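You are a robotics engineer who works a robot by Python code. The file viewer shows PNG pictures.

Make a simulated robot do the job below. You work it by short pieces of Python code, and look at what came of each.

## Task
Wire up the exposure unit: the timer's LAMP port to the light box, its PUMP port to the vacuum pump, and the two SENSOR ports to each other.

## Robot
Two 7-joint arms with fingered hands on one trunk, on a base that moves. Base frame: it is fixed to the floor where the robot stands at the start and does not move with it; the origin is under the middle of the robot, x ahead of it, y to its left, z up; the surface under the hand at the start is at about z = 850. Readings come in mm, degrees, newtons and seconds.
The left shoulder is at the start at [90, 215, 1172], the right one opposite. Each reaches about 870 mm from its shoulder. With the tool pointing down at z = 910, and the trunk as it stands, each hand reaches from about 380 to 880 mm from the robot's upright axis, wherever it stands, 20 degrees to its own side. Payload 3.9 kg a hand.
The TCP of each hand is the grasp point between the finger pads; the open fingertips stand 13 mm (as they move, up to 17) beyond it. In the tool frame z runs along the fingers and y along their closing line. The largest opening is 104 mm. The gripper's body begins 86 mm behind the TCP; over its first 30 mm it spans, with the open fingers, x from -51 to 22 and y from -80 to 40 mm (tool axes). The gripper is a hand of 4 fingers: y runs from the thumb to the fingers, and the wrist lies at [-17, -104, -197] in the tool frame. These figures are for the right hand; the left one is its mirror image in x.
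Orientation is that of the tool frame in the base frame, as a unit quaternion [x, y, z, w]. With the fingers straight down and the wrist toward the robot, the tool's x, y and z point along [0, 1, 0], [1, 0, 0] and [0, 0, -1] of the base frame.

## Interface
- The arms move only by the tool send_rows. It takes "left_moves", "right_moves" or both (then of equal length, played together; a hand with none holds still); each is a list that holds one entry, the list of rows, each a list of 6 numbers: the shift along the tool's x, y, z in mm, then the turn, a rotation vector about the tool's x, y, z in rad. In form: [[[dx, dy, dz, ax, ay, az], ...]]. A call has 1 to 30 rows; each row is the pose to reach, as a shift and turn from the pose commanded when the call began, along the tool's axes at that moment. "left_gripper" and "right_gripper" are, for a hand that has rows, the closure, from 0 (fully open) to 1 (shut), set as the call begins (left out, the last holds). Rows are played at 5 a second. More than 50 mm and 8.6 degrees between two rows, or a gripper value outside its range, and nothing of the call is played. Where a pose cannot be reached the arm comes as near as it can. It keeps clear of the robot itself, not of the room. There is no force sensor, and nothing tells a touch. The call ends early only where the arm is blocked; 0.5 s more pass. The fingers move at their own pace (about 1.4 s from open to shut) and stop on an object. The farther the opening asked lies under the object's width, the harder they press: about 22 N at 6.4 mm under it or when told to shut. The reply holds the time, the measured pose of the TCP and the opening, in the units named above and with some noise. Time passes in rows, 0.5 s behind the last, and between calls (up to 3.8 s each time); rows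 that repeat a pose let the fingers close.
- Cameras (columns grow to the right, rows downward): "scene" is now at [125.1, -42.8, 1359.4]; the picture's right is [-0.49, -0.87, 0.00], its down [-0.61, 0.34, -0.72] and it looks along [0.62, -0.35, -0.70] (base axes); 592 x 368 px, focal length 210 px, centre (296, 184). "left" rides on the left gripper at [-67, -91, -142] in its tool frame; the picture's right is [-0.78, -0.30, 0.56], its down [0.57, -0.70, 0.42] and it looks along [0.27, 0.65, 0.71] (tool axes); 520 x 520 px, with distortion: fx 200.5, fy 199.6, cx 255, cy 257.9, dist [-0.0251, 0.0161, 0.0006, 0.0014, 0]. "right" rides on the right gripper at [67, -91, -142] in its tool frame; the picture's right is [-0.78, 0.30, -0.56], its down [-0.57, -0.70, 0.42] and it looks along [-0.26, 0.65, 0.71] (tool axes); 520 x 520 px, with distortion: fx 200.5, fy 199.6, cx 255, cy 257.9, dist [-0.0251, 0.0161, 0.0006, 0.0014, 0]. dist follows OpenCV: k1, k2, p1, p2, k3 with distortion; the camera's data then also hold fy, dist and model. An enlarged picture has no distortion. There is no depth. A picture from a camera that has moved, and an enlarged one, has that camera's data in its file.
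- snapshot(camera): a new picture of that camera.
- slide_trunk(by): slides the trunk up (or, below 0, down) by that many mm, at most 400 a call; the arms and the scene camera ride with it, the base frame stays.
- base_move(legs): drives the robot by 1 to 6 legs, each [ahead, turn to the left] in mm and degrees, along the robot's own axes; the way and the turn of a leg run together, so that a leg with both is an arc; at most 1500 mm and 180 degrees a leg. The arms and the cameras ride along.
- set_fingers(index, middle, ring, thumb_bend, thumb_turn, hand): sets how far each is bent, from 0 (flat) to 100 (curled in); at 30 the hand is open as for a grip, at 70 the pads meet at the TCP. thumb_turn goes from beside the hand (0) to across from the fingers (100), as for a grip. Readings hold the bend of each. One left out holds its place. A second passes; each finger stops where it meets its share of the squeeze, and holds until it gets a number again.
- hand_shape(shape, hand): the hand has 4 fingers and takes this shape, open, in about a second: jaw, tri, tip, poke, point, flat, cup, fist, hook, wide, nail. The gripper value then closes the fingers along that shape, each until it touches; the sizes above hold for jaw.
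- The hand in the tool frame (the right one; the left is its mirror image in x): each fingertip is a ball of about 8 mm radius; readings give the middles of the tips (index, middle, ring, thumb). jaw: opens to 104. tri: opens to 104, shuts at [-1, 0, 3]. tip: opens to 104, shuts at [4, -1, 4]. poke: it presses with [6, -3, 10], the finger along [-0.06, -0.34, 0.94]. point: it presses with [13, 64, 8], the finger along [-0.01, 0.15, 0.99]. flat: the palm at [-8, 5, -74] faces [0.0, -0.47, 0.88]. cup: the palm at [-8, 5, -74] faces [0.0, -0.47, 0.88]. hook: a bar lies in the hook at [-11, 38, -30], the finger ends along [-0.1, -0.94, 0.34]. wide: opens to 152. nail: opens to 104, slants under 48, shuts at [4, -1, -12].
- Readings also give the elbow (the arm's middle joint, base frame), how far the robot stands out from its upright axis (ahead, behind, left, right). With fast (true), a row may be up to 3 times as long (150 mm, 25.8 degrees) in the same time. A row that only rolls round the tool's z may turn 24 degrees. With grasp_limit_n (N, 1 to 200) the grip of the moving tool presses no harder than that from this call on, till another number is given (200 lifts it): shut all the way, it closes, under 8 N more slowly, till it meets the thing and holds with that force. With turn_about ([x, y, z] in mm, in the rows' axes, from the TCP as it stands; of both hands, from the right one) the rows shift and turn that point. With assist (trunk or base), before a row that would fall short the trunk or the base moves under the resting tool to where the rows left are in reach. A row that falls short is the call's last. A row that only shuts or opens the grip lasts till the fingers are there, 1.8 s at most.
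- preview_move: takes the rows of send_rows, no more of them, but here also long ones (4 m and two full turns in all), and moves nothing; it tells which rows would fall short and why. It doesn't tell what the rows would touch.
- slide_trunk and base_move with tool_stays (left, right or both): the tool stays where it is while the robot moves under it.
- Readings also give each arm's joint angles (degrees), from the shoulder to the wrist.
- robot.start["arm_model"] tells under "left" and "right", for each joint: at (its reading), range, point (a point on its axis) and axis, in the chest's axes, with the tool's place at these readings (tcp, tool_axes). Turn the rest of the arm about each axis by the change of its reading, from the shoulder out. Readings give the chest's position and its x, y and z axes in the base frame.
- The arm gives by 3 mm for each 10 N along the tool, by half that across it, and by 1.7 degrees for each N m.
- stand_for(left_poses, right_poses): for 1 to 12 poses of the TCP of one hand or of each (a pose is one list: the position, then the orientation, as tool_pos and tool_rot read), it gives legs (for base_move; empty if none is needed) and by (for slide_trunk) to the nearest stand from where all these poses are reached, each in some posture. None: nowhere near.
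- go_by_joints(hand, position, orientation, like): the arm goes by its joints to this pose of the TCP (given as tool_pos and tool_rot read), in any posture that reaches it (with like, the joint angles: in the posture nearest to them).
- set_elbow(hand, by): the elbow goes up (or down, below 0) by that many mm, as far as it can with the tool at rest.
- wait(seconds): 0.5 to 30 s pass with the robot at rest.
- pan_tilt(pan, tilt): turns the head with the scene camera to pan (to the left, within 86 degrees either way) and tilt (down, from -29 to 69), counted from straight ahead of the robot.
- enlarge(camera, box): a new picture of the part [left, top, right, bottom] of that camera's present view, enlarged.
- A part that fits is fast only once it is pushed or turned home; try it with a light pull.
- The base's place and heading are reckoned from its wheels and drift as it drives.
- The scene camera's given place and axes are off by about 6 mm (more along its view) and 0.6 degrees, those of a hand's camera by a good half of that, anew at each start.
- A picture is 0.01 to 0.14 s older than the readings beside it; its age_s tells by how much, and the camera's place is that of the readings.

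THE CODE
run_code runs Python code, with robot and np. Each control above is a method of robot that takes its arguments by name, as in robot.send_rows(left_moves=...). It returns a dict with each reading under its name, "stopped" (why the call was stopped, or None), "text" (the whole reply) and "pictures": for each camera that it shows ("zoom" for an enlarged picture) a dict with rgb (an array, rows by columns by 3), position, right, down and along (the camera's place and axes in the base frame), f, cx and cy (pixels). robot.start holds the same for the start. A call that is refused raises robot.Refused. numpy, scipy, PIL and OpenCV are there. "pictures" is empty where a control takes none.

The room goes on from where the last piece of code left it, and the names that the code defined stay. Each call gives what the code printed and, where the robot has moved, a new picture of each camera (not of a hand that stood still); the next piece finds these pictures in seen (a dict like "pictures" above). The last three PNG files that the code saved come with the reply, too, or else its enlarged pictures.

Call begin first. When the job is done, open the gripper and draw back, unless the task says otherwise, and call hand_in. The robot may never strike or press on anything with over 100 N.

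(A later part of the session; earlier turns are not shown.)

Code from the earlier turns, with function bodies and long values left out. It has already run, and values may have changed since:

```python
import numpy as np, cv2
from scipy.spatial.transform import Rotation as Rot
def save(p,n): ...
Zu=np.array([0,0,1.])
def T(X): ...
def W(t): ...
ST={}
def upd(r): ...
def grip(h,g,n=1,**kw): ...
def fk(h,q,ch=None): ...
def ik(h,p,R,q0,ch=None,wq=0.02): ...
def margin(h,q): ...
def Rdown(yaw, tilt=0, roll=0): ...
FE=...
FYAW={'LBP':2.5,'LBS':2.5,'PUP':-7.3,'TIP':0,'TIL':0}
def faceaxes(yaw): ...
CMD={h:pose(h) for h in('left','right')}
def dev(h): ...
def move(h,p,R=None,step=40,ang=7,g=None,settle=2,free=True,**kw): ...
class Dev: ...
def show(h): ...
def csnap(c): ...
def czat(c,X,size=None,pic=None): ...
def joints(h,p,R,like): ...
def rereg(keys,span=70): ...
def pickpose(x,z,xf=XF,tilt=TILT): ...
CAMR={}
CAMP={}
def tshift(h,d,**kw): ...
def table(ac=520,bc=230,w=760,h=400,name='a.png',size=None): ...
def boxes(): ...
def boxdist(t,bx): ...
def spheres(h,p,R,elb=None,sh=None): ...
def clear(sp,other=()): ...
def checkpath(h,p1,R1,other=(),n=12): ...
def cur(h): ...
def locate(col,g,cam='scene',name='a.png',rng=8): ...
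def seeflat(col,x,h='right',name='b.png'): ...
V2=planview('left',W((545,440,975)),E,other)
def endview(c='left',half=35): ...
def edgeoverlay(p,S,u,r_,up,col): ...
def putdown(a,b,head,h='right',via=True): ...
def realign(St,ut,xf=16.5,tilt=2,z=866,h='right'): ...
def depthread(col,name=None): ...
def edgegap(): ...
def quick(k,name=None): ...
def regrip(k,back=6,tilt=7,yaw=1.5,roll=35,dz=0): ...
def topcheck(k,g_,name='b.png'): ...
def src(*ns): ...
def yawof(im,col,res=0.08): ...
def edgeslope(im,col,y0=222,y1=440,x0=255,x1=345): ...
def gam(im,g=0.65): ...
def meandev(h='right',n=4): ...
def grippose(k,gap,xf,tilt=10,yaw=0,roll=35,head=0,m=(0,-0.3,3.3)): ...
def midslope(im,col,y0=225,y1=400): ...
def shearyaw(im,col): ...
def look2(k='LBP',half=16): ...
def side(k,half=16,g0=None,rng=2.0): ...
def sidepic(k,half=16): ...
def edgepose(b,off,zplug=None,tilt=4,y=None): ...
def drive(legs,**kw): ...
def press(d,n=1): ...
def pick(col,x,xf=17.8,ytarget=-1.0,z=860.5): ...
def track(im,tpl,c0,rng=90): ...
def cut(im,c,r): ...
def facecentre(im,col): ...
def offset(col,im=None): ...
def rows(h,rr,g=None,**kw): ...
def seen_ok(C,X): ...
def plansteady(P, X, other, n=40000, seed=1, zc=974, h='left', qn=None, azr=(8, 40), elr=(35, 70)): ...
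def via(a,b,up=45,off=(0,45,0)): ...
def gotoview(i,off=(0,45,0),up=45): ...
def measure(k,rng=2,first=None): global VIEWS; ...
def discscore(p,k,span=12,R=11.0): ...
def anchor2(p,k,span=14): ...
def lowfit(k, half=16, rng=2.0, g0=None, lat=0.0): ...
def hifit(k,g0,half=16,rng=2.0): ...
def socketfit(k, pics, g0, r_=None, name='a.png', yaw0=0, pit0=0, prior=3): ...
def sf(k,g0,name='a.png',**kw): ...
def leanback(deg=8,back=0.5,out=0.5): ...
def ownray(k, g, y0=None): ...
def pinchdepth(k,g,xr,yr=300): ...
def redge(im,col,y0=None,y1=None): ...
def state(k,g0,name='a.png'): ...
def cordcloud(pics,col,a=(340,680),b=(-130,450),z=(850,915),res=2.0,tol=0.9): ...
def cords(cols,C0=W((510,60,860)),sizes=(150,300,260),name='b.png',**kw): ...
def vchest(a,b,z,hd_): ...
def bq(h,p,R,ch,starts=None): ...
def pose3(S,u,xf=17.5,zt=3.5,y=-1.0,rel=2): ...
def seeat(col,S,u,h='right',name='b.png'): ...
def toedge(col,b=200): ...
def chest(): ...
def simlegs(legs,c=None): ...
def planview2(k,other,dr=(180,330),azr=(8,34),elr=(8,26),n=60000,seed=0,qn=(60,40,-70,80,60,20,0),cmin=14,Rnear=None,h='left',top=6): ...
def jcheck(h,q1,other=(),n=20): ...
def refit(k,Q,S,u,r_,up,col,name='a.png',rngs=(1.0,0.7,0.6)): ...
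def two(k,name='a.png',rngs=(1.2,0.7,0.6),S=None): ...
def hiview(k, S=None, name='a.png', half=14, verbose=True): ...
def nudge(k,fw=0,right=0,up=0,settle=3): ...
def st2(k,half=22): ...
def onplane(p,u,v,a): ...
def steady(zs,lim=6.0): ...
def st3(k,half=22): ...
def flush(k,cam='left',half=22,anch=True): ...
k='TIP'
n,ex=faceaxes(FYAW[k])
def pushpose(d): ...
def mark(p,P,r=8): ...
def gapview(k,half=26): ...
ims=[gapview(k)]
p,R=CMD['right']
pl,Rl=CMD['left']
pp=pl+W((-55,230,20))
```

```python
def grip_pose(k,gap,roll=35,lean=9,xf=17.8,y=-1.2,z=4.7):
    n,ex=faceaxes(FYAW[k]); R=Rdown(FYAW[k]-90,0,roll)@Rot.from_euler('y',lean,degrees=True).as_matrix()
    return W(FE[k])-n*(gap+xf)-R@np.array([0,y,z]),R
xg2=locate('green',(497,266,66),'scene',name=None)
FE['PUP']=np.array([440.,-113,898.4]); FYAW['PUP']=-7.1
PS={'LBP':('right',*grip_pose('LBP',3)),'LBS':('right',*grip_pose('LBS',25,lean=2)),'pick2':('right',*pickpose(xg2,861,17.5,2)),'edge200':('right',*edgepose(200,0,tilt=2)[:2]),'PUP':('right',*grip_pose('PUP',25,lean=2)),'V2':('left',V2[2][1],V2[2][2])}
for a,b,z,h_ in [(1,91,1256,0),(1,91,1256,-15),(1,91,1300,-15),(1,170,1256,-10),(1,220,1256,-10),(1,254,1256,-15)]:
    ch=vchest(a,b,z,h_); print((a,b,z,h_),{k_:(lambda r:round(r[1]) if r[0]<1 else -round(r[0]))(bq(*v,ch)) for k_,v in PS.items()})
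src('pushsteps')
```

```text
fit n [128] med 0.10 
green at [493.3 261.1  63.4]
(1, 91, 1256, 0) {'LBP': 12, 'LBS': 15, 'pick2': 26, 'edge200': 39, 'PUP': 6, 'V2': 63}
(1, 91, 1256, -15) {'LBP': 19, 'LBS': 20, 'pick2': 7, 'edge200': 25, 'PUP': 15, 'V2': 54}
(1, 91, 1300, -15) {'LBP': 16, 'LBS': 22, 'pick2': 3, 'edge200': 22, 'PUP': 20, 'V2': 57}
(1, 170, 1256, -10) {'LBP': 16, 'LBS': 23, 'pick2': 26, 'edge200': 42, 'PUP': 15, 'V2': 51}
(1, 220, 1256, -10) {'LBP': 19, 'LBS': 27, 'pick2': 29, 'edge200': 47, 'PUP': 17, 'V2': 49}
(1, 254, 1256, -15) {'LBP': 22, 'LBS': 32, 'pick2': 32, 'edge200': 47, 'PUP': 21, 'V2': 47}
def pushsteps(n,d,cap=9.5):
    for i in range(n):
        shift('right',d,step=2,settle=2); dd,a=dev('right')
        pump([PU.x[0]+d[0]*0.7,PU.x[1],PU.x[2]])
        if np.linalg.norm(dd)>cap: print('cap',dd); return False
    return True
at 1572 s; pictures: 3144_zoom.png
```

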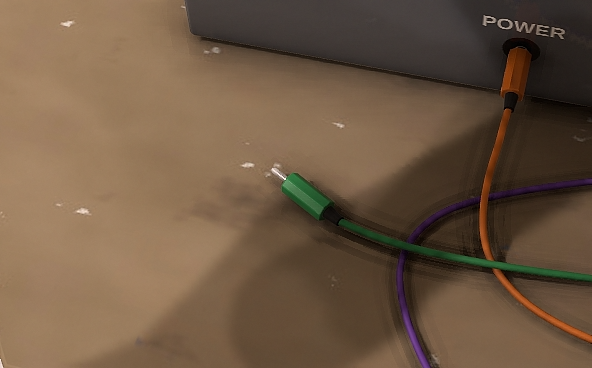

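```python
pl,Rl=CMD['left']; move('left',pl+Zu*70,Rl,step=30,settle=0)
pp=W((580,470,1130)); Rp=V2[2][2]; c=checkpath('left',pp,Rp,cur('right')); print(c); move('left',pp,Rp,step=35,settle=1); show('left')
pp,Rp=W((580,-180,1090)),Rdown(-50,0,-10); print(checkpath('right',pp,Rp,cur('left'))); move('right',pp,Rp,step=25,g=0.76,settle=1); show('right')
drive([[0,-30],[-163,0],[0,60],[163,0],[0,-45]]); upd(robot.pan_tilt(pan=5,tilt=50))
rereg(['s1','s2','s3','s4','s5','s6','s9','s13','LBS']); show('right'); show('left')
```

```text
[109. 248.  29.   0.]
left T [ 581.6  468.6 1127.1] x [0.314, 0.291, 0.904] z [0.947, -0.159, -0.278] w 96.1 q [-8.4, 56.3, 23.4, 109.1, 127.4, -47.6, -123.2] elb [  61.7  562.4 1104.8]
[ 55. 444.   9.   0.]
right T [ 581.5 -181.  1088.4] x [0.767, 0.642, -0.002] z [0.111, -0.136, -0.985] w 22.8 q [63.0, 72.6, -66.1, 123.2, 42.4, -102.8, 111.4] elb [ 262.9 -360.4 1260.1]
[87.5, 237.5, -37.5] [ -13.1  254.7 1259.7]
s1 0.84 [-2.  -0.8  0. ]; s2 0.3 [-19.6 -11.6   0. ]; s3 0.98 [-1.9 -0.5  0. ]; s4 0.99 [-0.9 -0.5  0. ]; s6 0.98 [-1.2 -0.6  0. ]; s9 0.99 [-3.1 -0.7  0. ]; s13 0.82 [-1.7 -1.   0. ]; LBS 0.93 [-1.9 -0.8  0. ]; 
rot 0.17 res [0.  0.  0.1 0.1 0.3 0.1 0.2]
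chest [ -11.7  253.9 1259.7] heading -14.6
right T [ 478.  -157.2 1089.9] x [0.906, 0.424, -0.003] z [0.071, -0.158, -0.985] w 22.8 q [63.0, 72.6, -66.7, 123.1, 42.2, -102.4, 111.7] elb [ 125.5 -251.4 1264.7]
left T [ 643.9  472.9 1127.6] x [0.377, 0.197, 0.905] z [0.873, -0.401, -0.277] w 96.1 q [-8.2, 55.4, 23.4, 108.7, 127.1, -48.7, -123.9] elb [ 168.1  692.4 1103.9]
at 1594 s; pictures: scene, right, left, 3158_zoom.png, 3159_zoom.png, 3160_zoom.png
```

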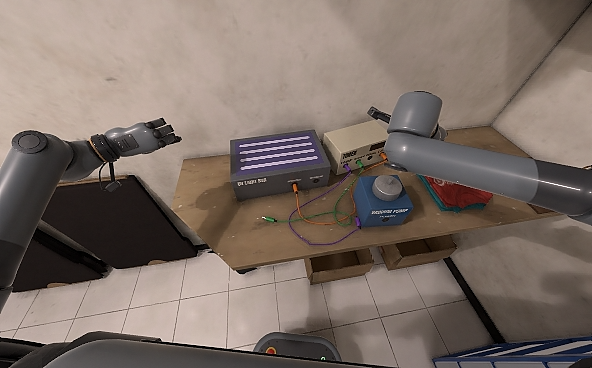

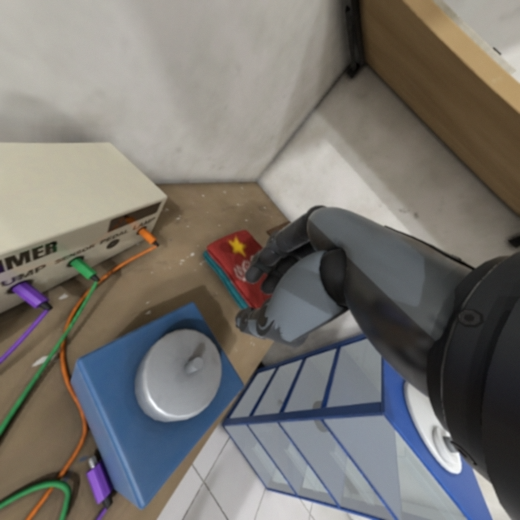

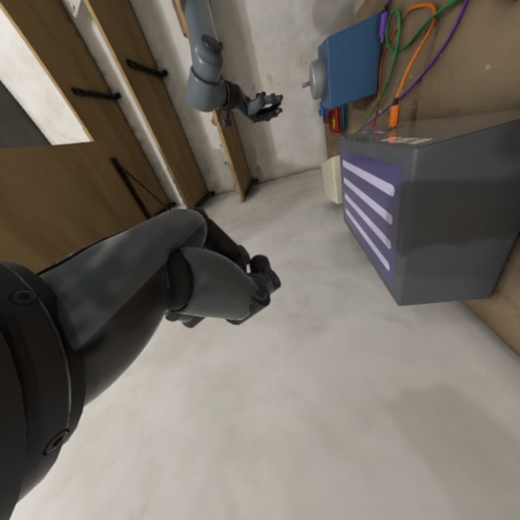

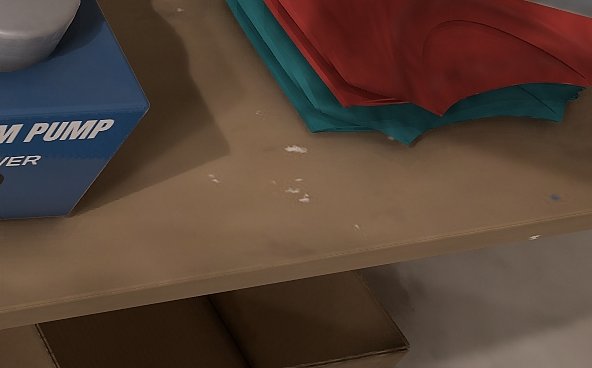

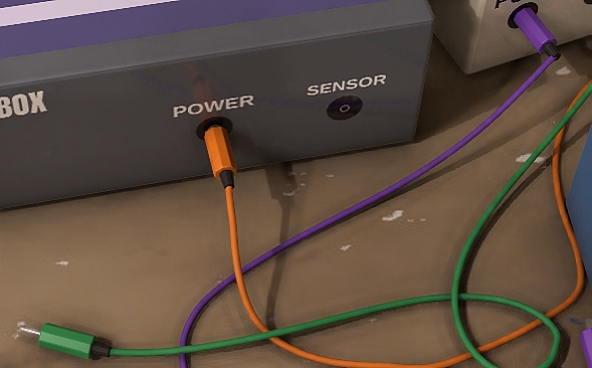

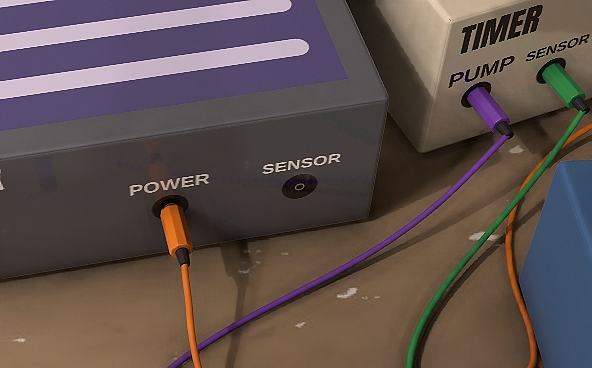

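```python
SKIP=[0]
def seen_ok(C,X):
    for t in np.linspace(0.12,1,40):
        P=T(X+(C-X)*t)
        if min(boxdist(P,b) for i,b in enumerate(boxes()[:4]) if i not in SKIP)<4: return False
    return True
def plansteady2(k,P,other,n=40000,seed=1,h='left',qn=(65,20,-70,65,45,-40,45),azr=(12,40),elr=(45,70),Rnear=None,top=5):
    X=W(FE[k]); rs=np.random.RandomState(seed); Rs=Rot.random(n,random_state=rs).as_matrix(); out=[]; nn,ex=faceaxes(FYAW[k]); sh=fk(h,ST[h+'_joint angles'])[2][1]
    K=np.array([-20.8,16.4,-18.3])
    for R in Rs:
        if R[2,2]>-0.75: continue
        p=P+Zu*9-R@K; C=p+R@CAMP[h]; d=(X-C)/np.linalg.norm(X-C); dc=(R@CAMR[h]).T@d
        if dc[2]<0.7: continue
        u=255+200*dc[0]/dc[2]; v=258+200*dc[1]/dc[2]
        if not(50<u<455 and 50<v<455) or not(u>325 or v<165): continue
        el=np.degrees(np.arcsin(-d[2])); az=np.degrees(np.arctan2(d@nn,d@ex))
        if not(azr[0]<az<azr[1] and elr[0]<el<elr[1]) or not seen_ok(C,X) or not seen_ok(C,X-nn*25): continue
        s=spheres(h,p,R); c,e=clear(s[2:],other); e=min(e,clear(s[:2],other)[1])
        if c<15 or e<15 or np.linalg.norm(s[4][0]-sh)>625: continue
        q,er=ik(h,p,R,qn)
        if er>1: continue
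        c2,e2=clear(spheres(h,p,R,fk(h,q)[2][3])[2:],other); out.append((min(margin(h,q),25)+min(c2,e2,e,35)-np.linalg.norm(X-C)/20,p,R,q,c2,min(e,e2),az,el,np.linalg.norm(X-C)))
    out.sort(key=lambda o:-o[0]); print(len(out))
    for o in out[:top]: print(T(o[1]),'z',np.round(T(o[2][:,2]),2).tolist(),'y',np.round(T(o[2][:,1]),2).tolist(),o[3].round(),np.round(o[4:]))
    return out
k='LBP'; n,ex=faceaxes(FYAW[k]); X=W(FE[k]); pG,RG=grip_pose(k,3.2); e,m_,qG=bq('right',pG,RG,None); print(m_,qG); oth=spheres('right',pG,RG,fk('right',qG)[2][3])
P=X+n*70-ex*60; P[2]=962; oS=plansteady2(k,P,oth,azr=(15,35),elr=(45,60))
```

```text
24.12574908169222 [ 60.3  27.5 -69.1  87.1  58.6 -83.1 147.9]
77
[671.4 237.2 964.3] z [0.47, 0.21, -0.86] y [0.53, -0.84, 0.09] [ 55.  59. -75. 104.  21. -45.  34.] [ 64.  36.  34.  49. 193.]
[661.3 233.2 950. ] z [0.3, -0.12, -0.95] y [0.77, -0.55, 0.32] [ 35.  55. -55. 104.  15. -40.  54.] [ 43.  55.  34.  51. 195.]
[664.  235.7 954.1] z [0.31, 0.0, -0.95] y [0.71, -0.66, 0.24] [ 44.  58. -64. 104.  20. -42.  48.] [ 54.  53.  34.  52. 197.]
[672.7 235.8 962. ] z [0.47, 0.11, -0.88] y [0.49, -0.86, 0.15] [ 52.  61. -73. 104.  21. -38.  34.] [ 60.  42.  30.  47. 198.]
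[667.4 236.8 958.1] z [0.35, 0.09, -0.93] y [0.63, -0.76, 0.16] [ 51.  60. -70. 104.  25. -42.  40.] [ 61.  46.  32.  52. 199.]
at 1594 s; pictures: none, as the robot has not moved
```

```python
STD=oS[2]; pp=STD[1]+W((-40,130,150)); e,m_,q=bq('left',pp,STD[2],None,starts=[STD[3]]); w,P_=jcheck('left',q,cur('right')); print(e,m_,q,w,P_)
if e<1 and w.min()>40: joints('left',pp,STD[2],q)
else: raise SystemExit
print(checkpath('left',STD[1]+Zu*32,STD[2],cur('right'))); move('left',STD[1]+Zu*32,STD[2],step=25,settle=2); show('left')
HELD=(np.array([17.8,-1.2,7.5]),RG.T@n,0,'orange')
for pp in (pG+W((-30,-90,160)),pG-RG[:,2]*60-n*15):
    c=checkpath('right',pp,RG,cur('left')); print(c)
    if c[1]<15 or c[3]>1: break
    move('right',pp,RG,step=25,ang=5,g=0.76,settle=1)
move('right',pG-RG[:,2]*25-n*4,RG,step=10,settle=3); show('right')
save(czat('right',X-n*22,90),'a.png'); save(czat('left',X-n*22,110),'b.png')
```

```text
0.00609268370166161 16.63272142659622 [ 21.8  84.  -23.9 127.4  51.9 -47.6  28. ] [113. 333.] [[644.0, 473.0, 1127.0], [637.0, 419.0, 1095.0], [629.0, 394.0, 1082.0], [625.0, 379.0, 1086.0], [624.0, 366.0, 1104.0]]
[ 15. 233.  18.   0.]
left T [664.8 235.7 988. ] x [0.619, 0.756, 0.212] z [0.319, 0.005, -0.948] w 96.1 q [34.6, 50.2, -45.3, 106.5, 24.0, -52.3, 31.8] elb [ 326.9  593.5 1117.7]
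[ 51. 145.   9.   0.]
[13. 91. 18.  0.]
right T [560.4 128.8 920.7] x [0.99, -0.054, 0.131] z [0.138, 0.57, -0.81] w 22.8 q [59.9, 30.9, -67.1, 91.7, 59.4, -85.3, 148.1] elb [ 243.7 -122.3 1155.7]
at 1605 s; pictures: scene, right, left, a.png, b.png
```

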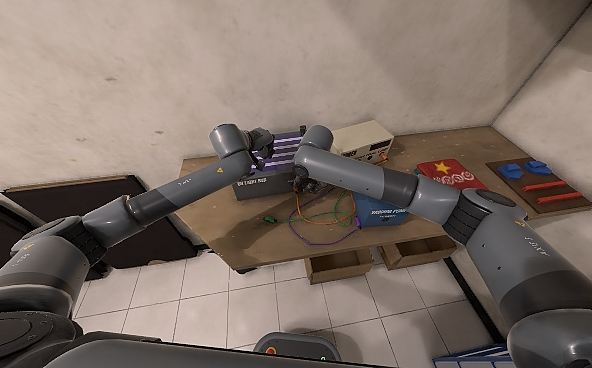

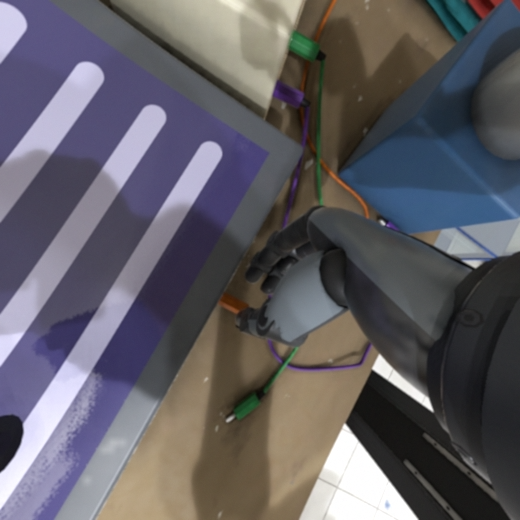

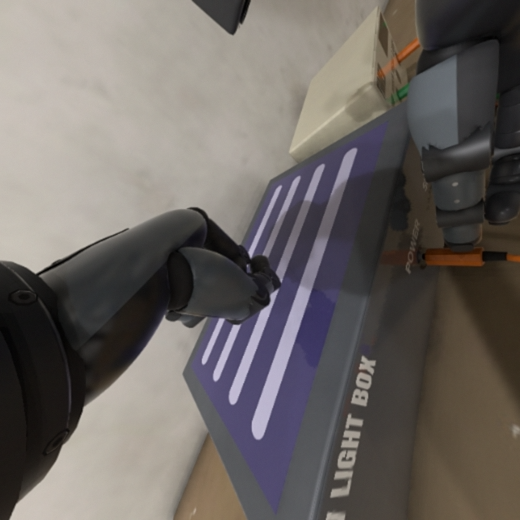

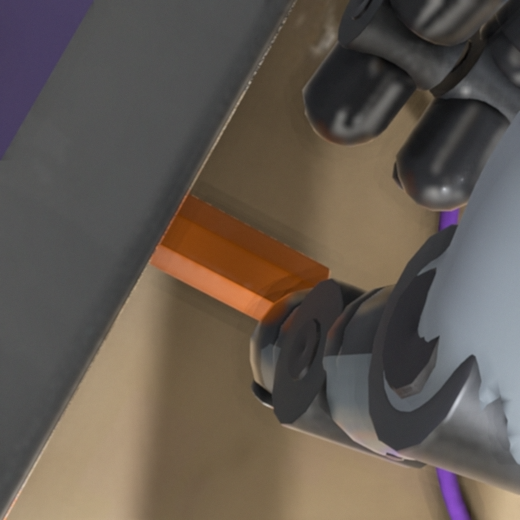

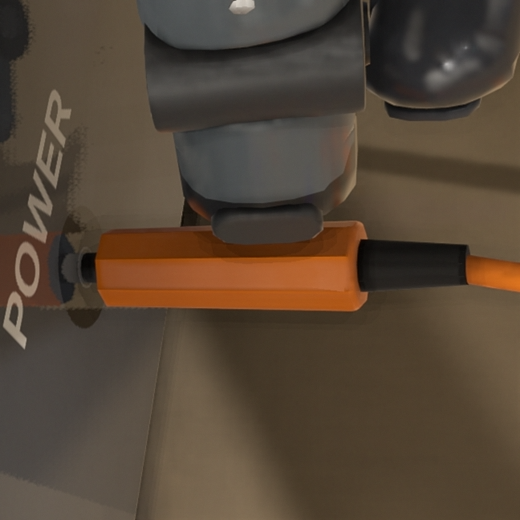

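```python
def where(k,g,col):
    im,pc,Rt,pt=ownray(k,g); xr=redge(im,col,290,370); o=pinchdepth(k,g,xr,300); im=im.copy(); cv2.line(im,(xr,280),(xr,400),(0,255,255),1)
    return o,np.clip(255*(im[50:450]/255.)**0.6,0,255).astype(np.uint8)
move('right',pG-RG[:,2]*10-n*1,RG,step=5,settle=3); o,im1=where(k,3.2,'orange')
move('right',pG-RG[:,2]*1.5,RG,step=4,settle=3,free=False); o,im2=where(k,3.2,'orange'); print(dev('right'))
save(np.hstack([im1,im2,st3(k)]),'a.png')
```

```text
plug axis point in tool [ 0.5 -3.8 16.2] at pad middle [-2.2 -0.3 22.5] tips [[8.8, 20.2, 4.1], [-10.8, 20.7, 3.2], [0.4, -21.1, 2.9]]
plug axis point in tool [ 0.8 -3.5  7. ] at pad middle [-1.6 -0.3 12.3] tips [[8.8, 20.2, 4.1], [-10.8, 20.7, 3.2], [0.4, -21.1, 2.9]]
(array([-1. ,  0.4, -0.7]), array([ 0. , -0.1, -0.2]))
[disc 0.16 39 0.89] cam [0.1, -2.0, -3.2] devR [-1.   0.4 -0.7] L [-0.7  1.2  0.3] 22.8 yaw 0.0
at 1608 s; pictures: scene, right, a.png
```

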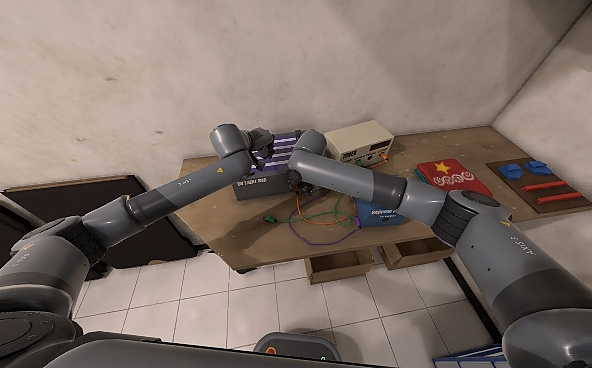

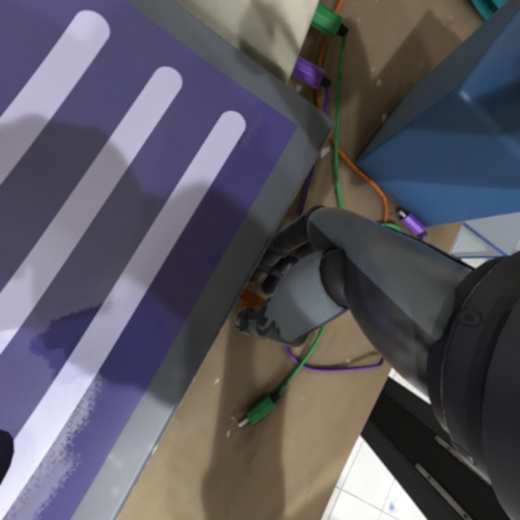

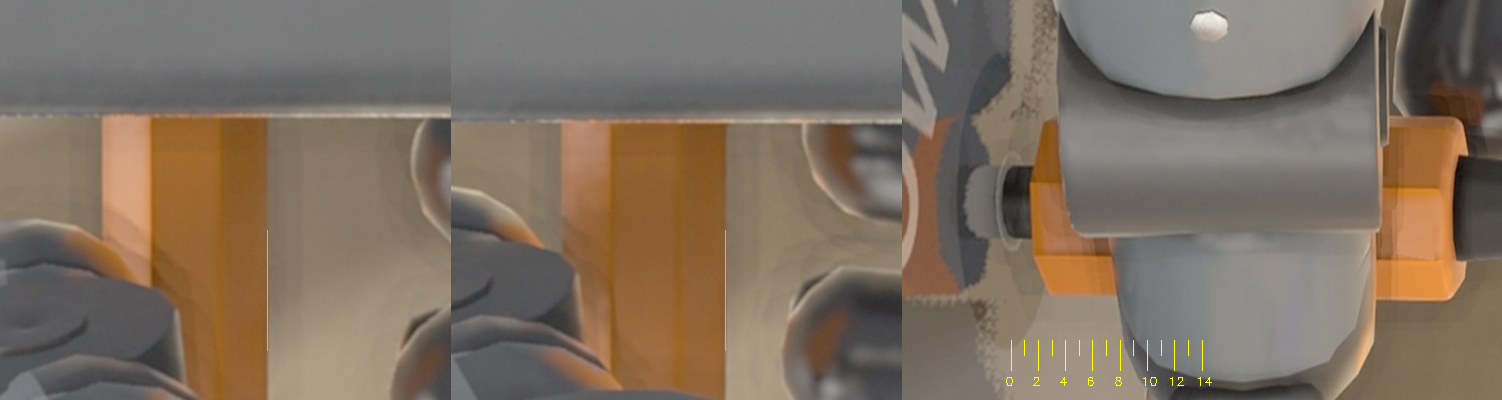

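```python
tshift('right',(0.3,-2.2,1.9),settle=3); o,im1=where(k,3.0,'orange')
grip('right',1.0,n=6,grasp_limit_n=5); o,im2=where(k,3.0,'orange'); print(dev('right'))
save(np.hstack([im1,im2,st3(k)]),'a.png')
```

```text
plug axis point in tool [ 1.  -2.   5.2] at pad middle [-0.3 -0.3  8. ] tips [[8.8, 20.2, 4.1], [-10.8, 20.7, 3.2], [0.4, -21.1, 2.9]]
plug axis point in tool [ 1.1 -1.8  5. ] at pad middle [-0.7  0.6  8.9] tips [[8.2, 13.2, 4.0], [-11.4, 13.1, 3.2], [0.3, -11.9, 2.7]]
(array([0.6, 1.6, 0.8]), array([-0. , -0.1, -0. ]))
[disc 0.13 12 1.05] cam [0.3, -8.2, 3.2] devR [0.6 1.6 0.8] L [-0.6  1.3  0.3] 8.9 yaw -0.6
at 1611 s; pictures: scene, right, a.png
```

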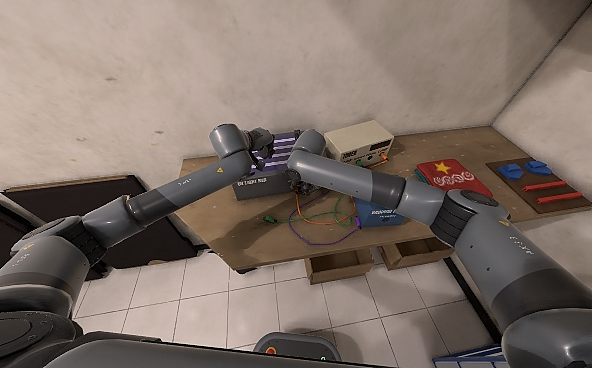

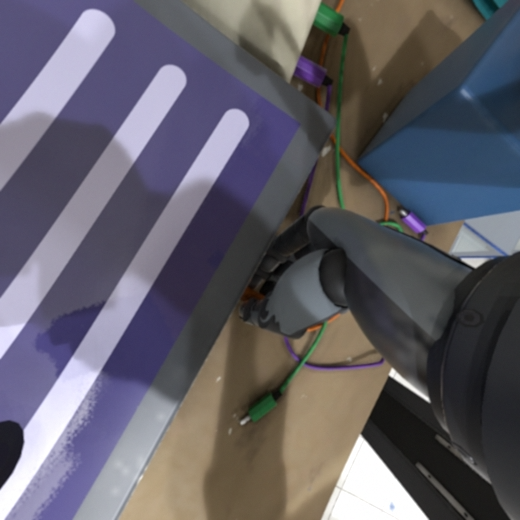

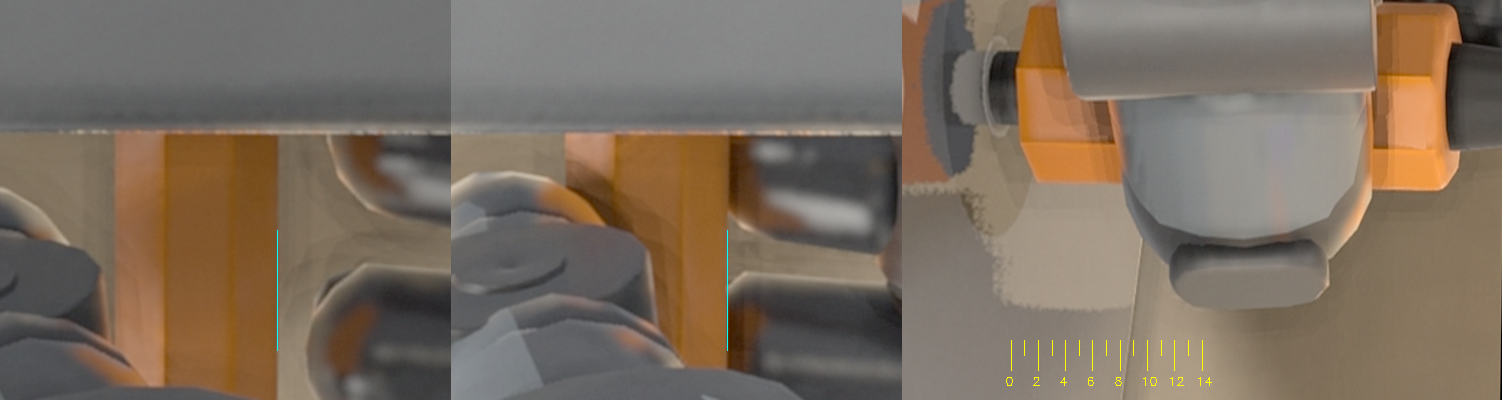

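```python
def st4(k,half=22):
    im=flush(k,anch=False); o,pc,Rt,pt=ownray(k,3)
    print('   devR',dev('right')[0],'L',dev('left')[0],ST['right_gripper_width'],'yaw',shearyaw(o,HELD[3])); return im
for N in (10,200): rows('right',[[0]*6]*3,None,grasp_limit_n=N)
ims=[st4(k)]
for i in range(5):
    nudge(k,1.4,-0.1); ims.append(st4(k))
    if dev('right')[0][0]<-6.5: break
while len(ims)<6: ims.append(ims[-1]*0)
save(np.vstack([np.hstack(ims[:3]),np.hstack(ims[3:])]),'a.png')
```

```text
LBP ray.n 0.30
   devR [0.8 1.2 1.2] L [-0.6  1.2  0.3] 6.0 yaw 0.8
LBP ray.n 0.30
   devR [-0.6  1.   0.7] L [-0.8  1.1  0.4] 5.6 yaw 1.2
LBP ray.n 0.31
   devR [-1.8  1.   0.7] L [-1.4  0.8  1.6] 5.4 yaw 1.0
LBP ray.n 0.31
   devR [-2.8 -0.4  0.7] L [-1.7  0.8  1.8] 5.4 yaw 0.8
dev right [-3.9 -0.6  0.5] [-0.1  0.1 -0.1]
LBP ray.n 0.31
   devR [-3.9 -0.6  0.5] L [-1.9  0.5  2.3] 5.4 yaw 0.8
dev right [-4.8  0.5  0.4] [-0.1  0.1 -0.1]
LBP ray.n 0.31
   devR [-4.8  0.5  0.4] L [-2.   0.5  2.4] 5.4 yaw 0.0
at 1617 s; pictures: scene, right, a.png
```

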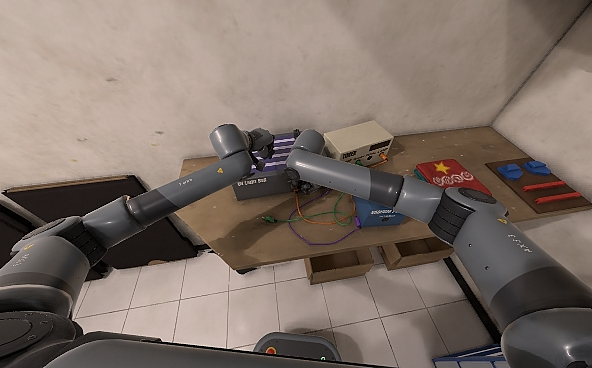

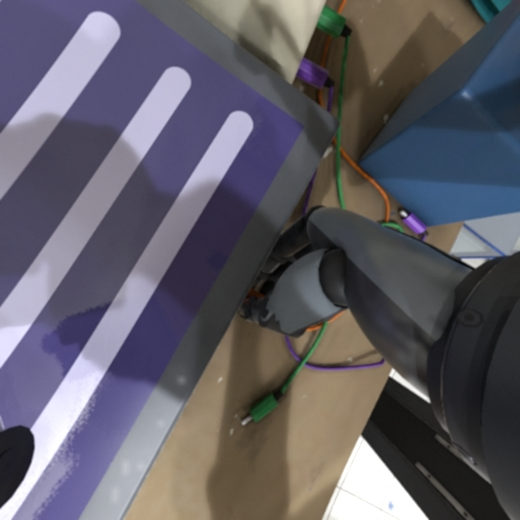

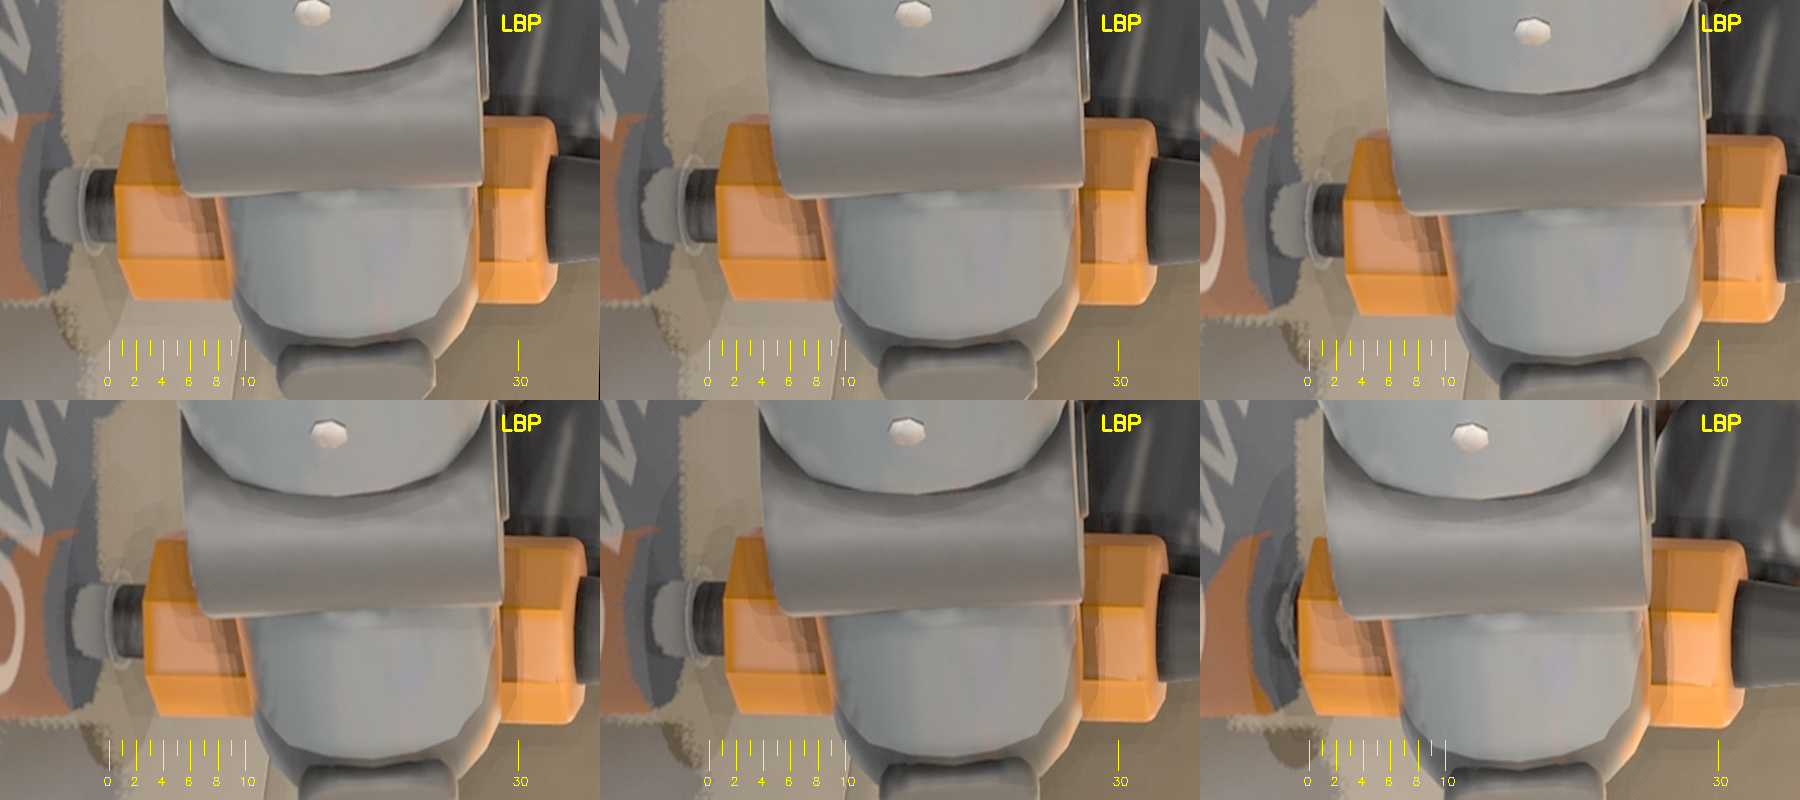

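```python
ims=[]
for i in range(3):
    nudge(k,1.2,0); ims.append(st4(k))
    if dev('right')[0][0]<-6.8: break
save(np.hstack(ims),'a.png'); save(czat('left',X+Zu*40+ex*10,150),'b.png')
```

```text
dev right [-4.   0.4  0.8] [-0.2  0.2 -0.1]
LBP ray.n 0.31
   devR [-4.   0.4  0.8] L [-2.   0.5  2.4] 5.4 yaw 4.2
dev right [-5.1  0.4  0.8] [-0.2  0.2 -0.1]
LBP ray.n 0.31
   devR [-5.1  0.4  0.8] L [-2.   0.4  2.4] 5.4 yaw 4.4
dev right [-5.9  0.2  1.2] [-0.2  0.3 -0. ]
LBP ray.n 0.31
   devR [-5.9  0.2  1.2] L [-1.2  0.2  2.4] 5.4 yaw 4.4
at 1620 s; pictures: scene, a.png, b.png
```

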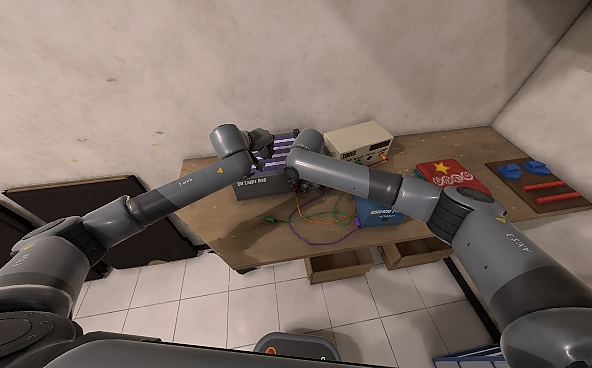

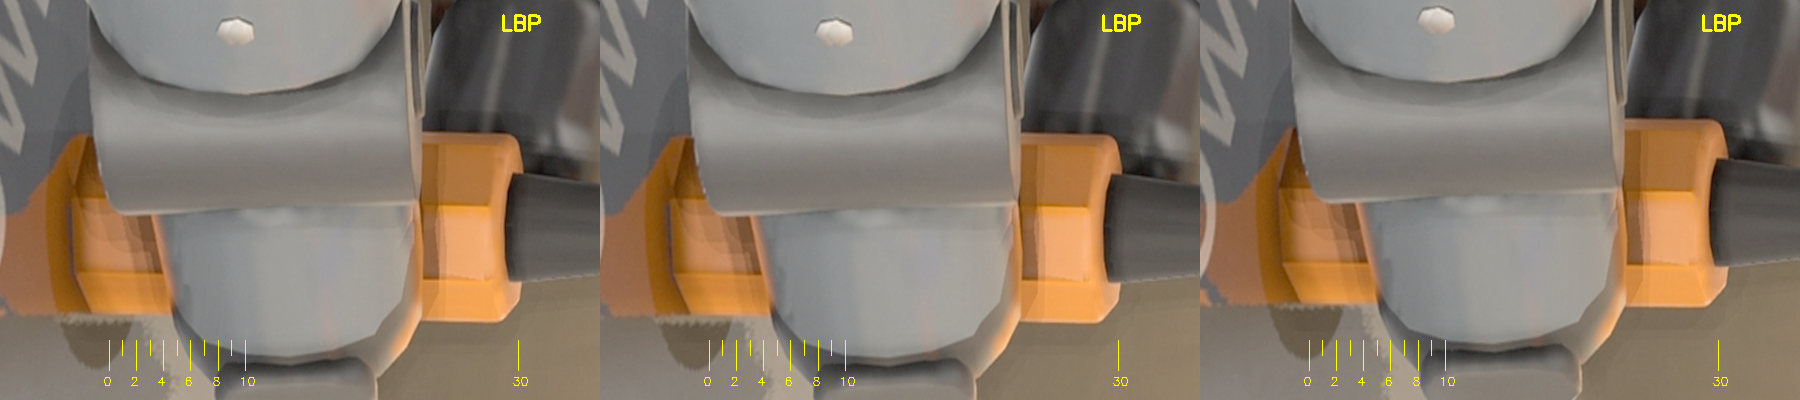

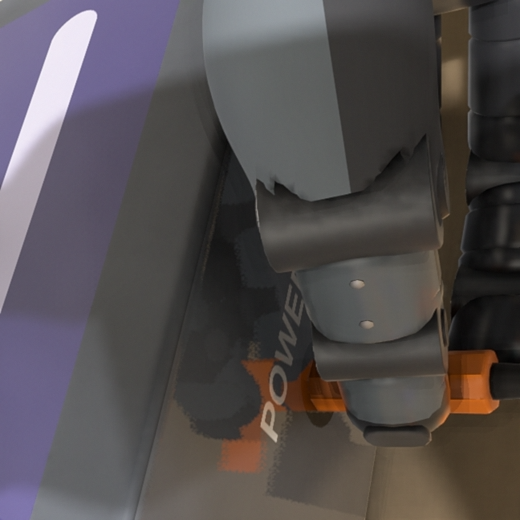

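```python
nudge(k,-6.0); print(dev('right')[0])
grip('right',0.76,n=4); tshift('right',(-3,0,-3),settle=1); tshift('right',(-8,0,-35),step=8,settle=1)
p,R=CMD['right']; move('right',p+W((-50,-20,70)),R,step=20,settle=2)
save(np.hstack([flush('LBP',anch=False)]),'a.png')
pl,Rl=CMD['left']; move('left',pl+W((0,40,80)),Rl,step=25,settle=0)
pp=V2[2][1]+W((-80,170,100)); print(checkpath('left',pp,V2[2][2],cur('right'))); move('left',pp,V2[2][2],step=35,settle=1); show('left')
xg2=locate('green',xg2,'scene',name='b.png')
```

```text
[-0.7  0.3  1.1]
LBP ray.n 0.30
[100. 152.  19.   0.]
left T [ 612.3  524.4 1121.4] x [0.319, 0.284, 0.904] z [0.946, -0.159, -0.284] w 96.1 q [-34.2, 69.6, 14.3, 112.2, 0.1, 25.2, 1.3] elb [  99.4  734.9 1182.4]
 fit n [162] med 0.36 
green at [494.2 260.5  63.5]
at 1630 s; pictures: scene, right, left, a.png, b.png
```

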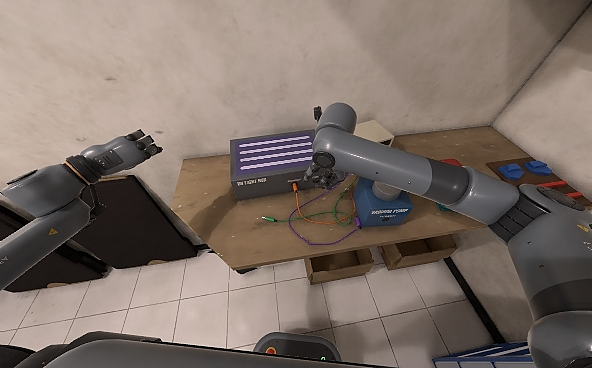

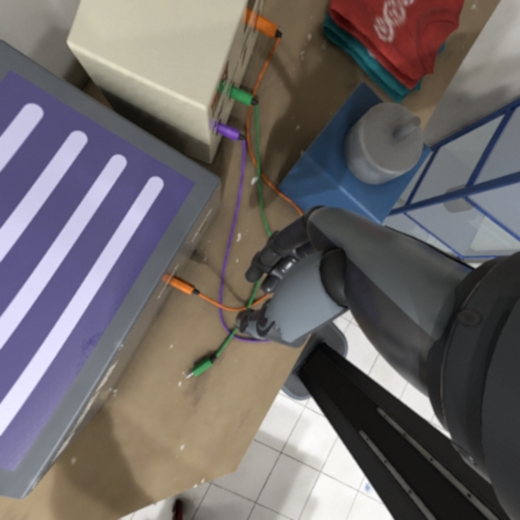

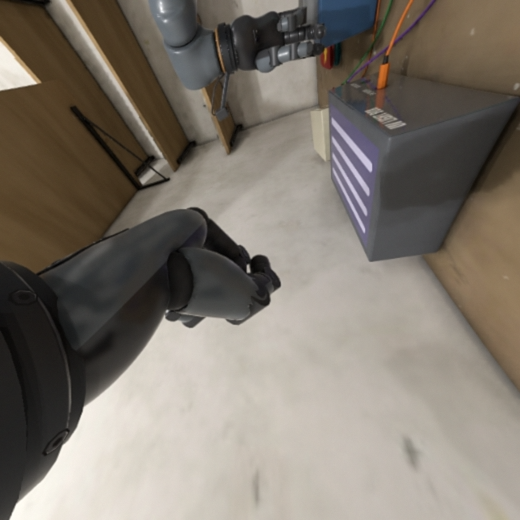

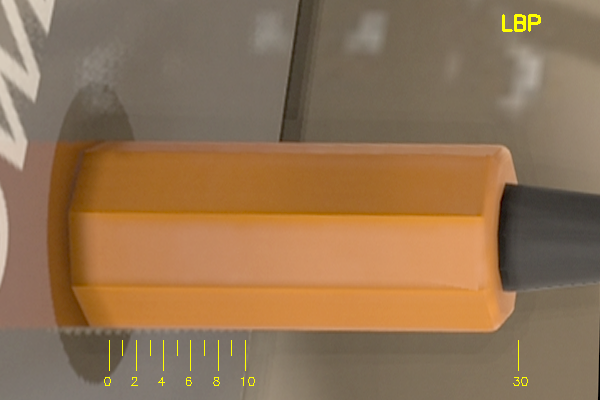

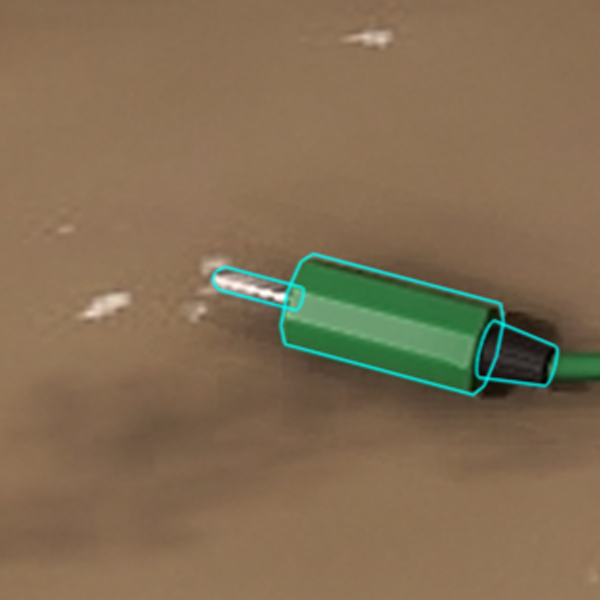

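```python
p,R=pickpose(xg2,965,17.5,2); c=checkpath('right',p,R,cur('left')); print(c)
if c[1]>25 and c[3]<1:
    move('right',p,R,step=25,ang=6,g=0.76,settle=1); p,R=pickpose(xg2,885,17.5,2); move('right',p,R,step=15,settle=2)
    St,ut=seeflat('green',xg2,name=None); xg2=realign(St,ut,xf=17.5,z=872); show('right'); seeflat('green',xg2)
```

```text
[ 59. 156.  20.   0.]
 fit n [82] med 0.05 
in tool [14.1 -2.8 30.2] [0.999, -0.007, 0.038] xf 15.3
plug [491.3 260.4  63.9]
right T [483.9 243.4 871. ] x [0.438, 0.899, 0.036] z [0.012, 0.034, -0.999] w 24.9 q [71.8, 17.6, -98.8, 98.7, 32.6, -83.3, 122.6] elb [ 279.6  -50.7 1174.1]
 fit n [89] med 0.03 
in tool [18.5  1.8 17.1] [0.999, 0.006, 0.036] xf 19.2
at 1637 s; pictures: scene, right, b.png
```

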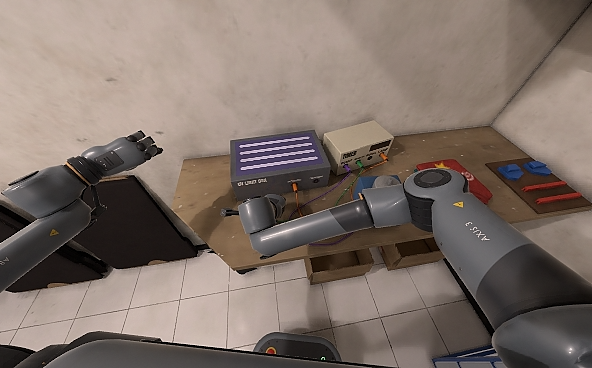

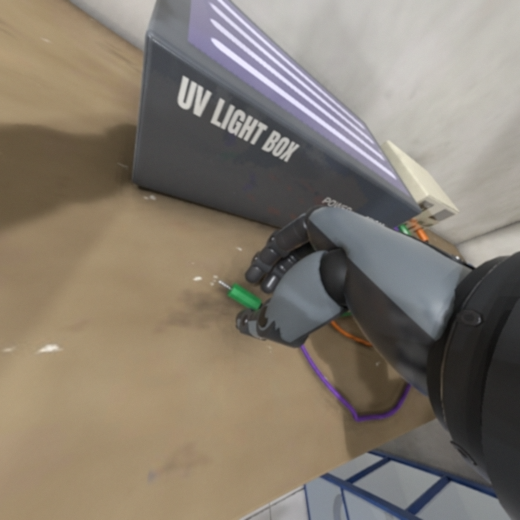

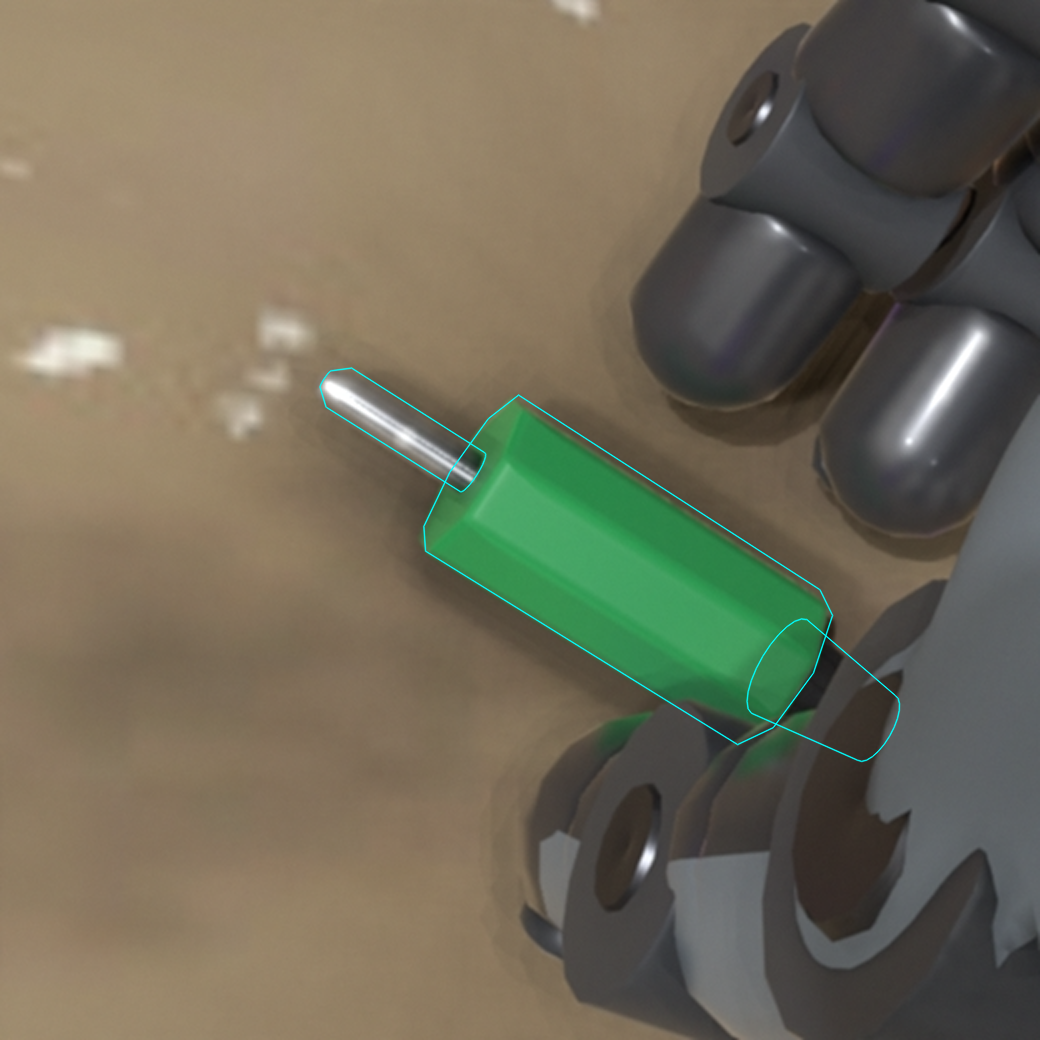

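```python
print(pick('green',xg2))
```

```text
fit n [87] med 0.03 
in tool [18.5  1.8 17.1] [0.999, 0.002, 0.036] xf 19.2
plug [493.6 261.1  63.8]
 fit n [81] med 0.04 
in tool [17.1  1.3 10.9] [0.999, -0.001, 0.038] xf 17.5
residual [-0.3  2.3  0. ]
[-0.2  1.3  3.5]
[[7.7, 10.6, 4.0], [-11.1, 10.3, 3.8], [-30.2, -6.9, -59.2], [-0.1, -15.7, 3.3]] 6.8
[[7.7, 10.6, 4.0], [-11.2, 9.9, 3.0], [-30.4, -6.1, -63.1], [-0.1, -15.7, 3.3]] 6.2
 fit n [98] med 0.02 
plug in tool [16.9 -0.4 10.3] [0.998, 0.058, 0.02] xf 17.0 roll -9
 fit n [95] med 0.02 
plug in tool [16.8 -0.4 10.4] [0.998, 0.056, 0.018] xf 17.0 roll -10
  mid [-0.1 -1.3 10.1] z if y=-2.7: 7.8 tips [[7.7, 10.6, 4.0], [-11.2, 9.9, 3.0], [-0.1, -15.7, 3.3]] 6.2 dev [-1.   0.1 -0.3]
7.824602388745765
at 1643 s; pictures: scene, right, b.png
```

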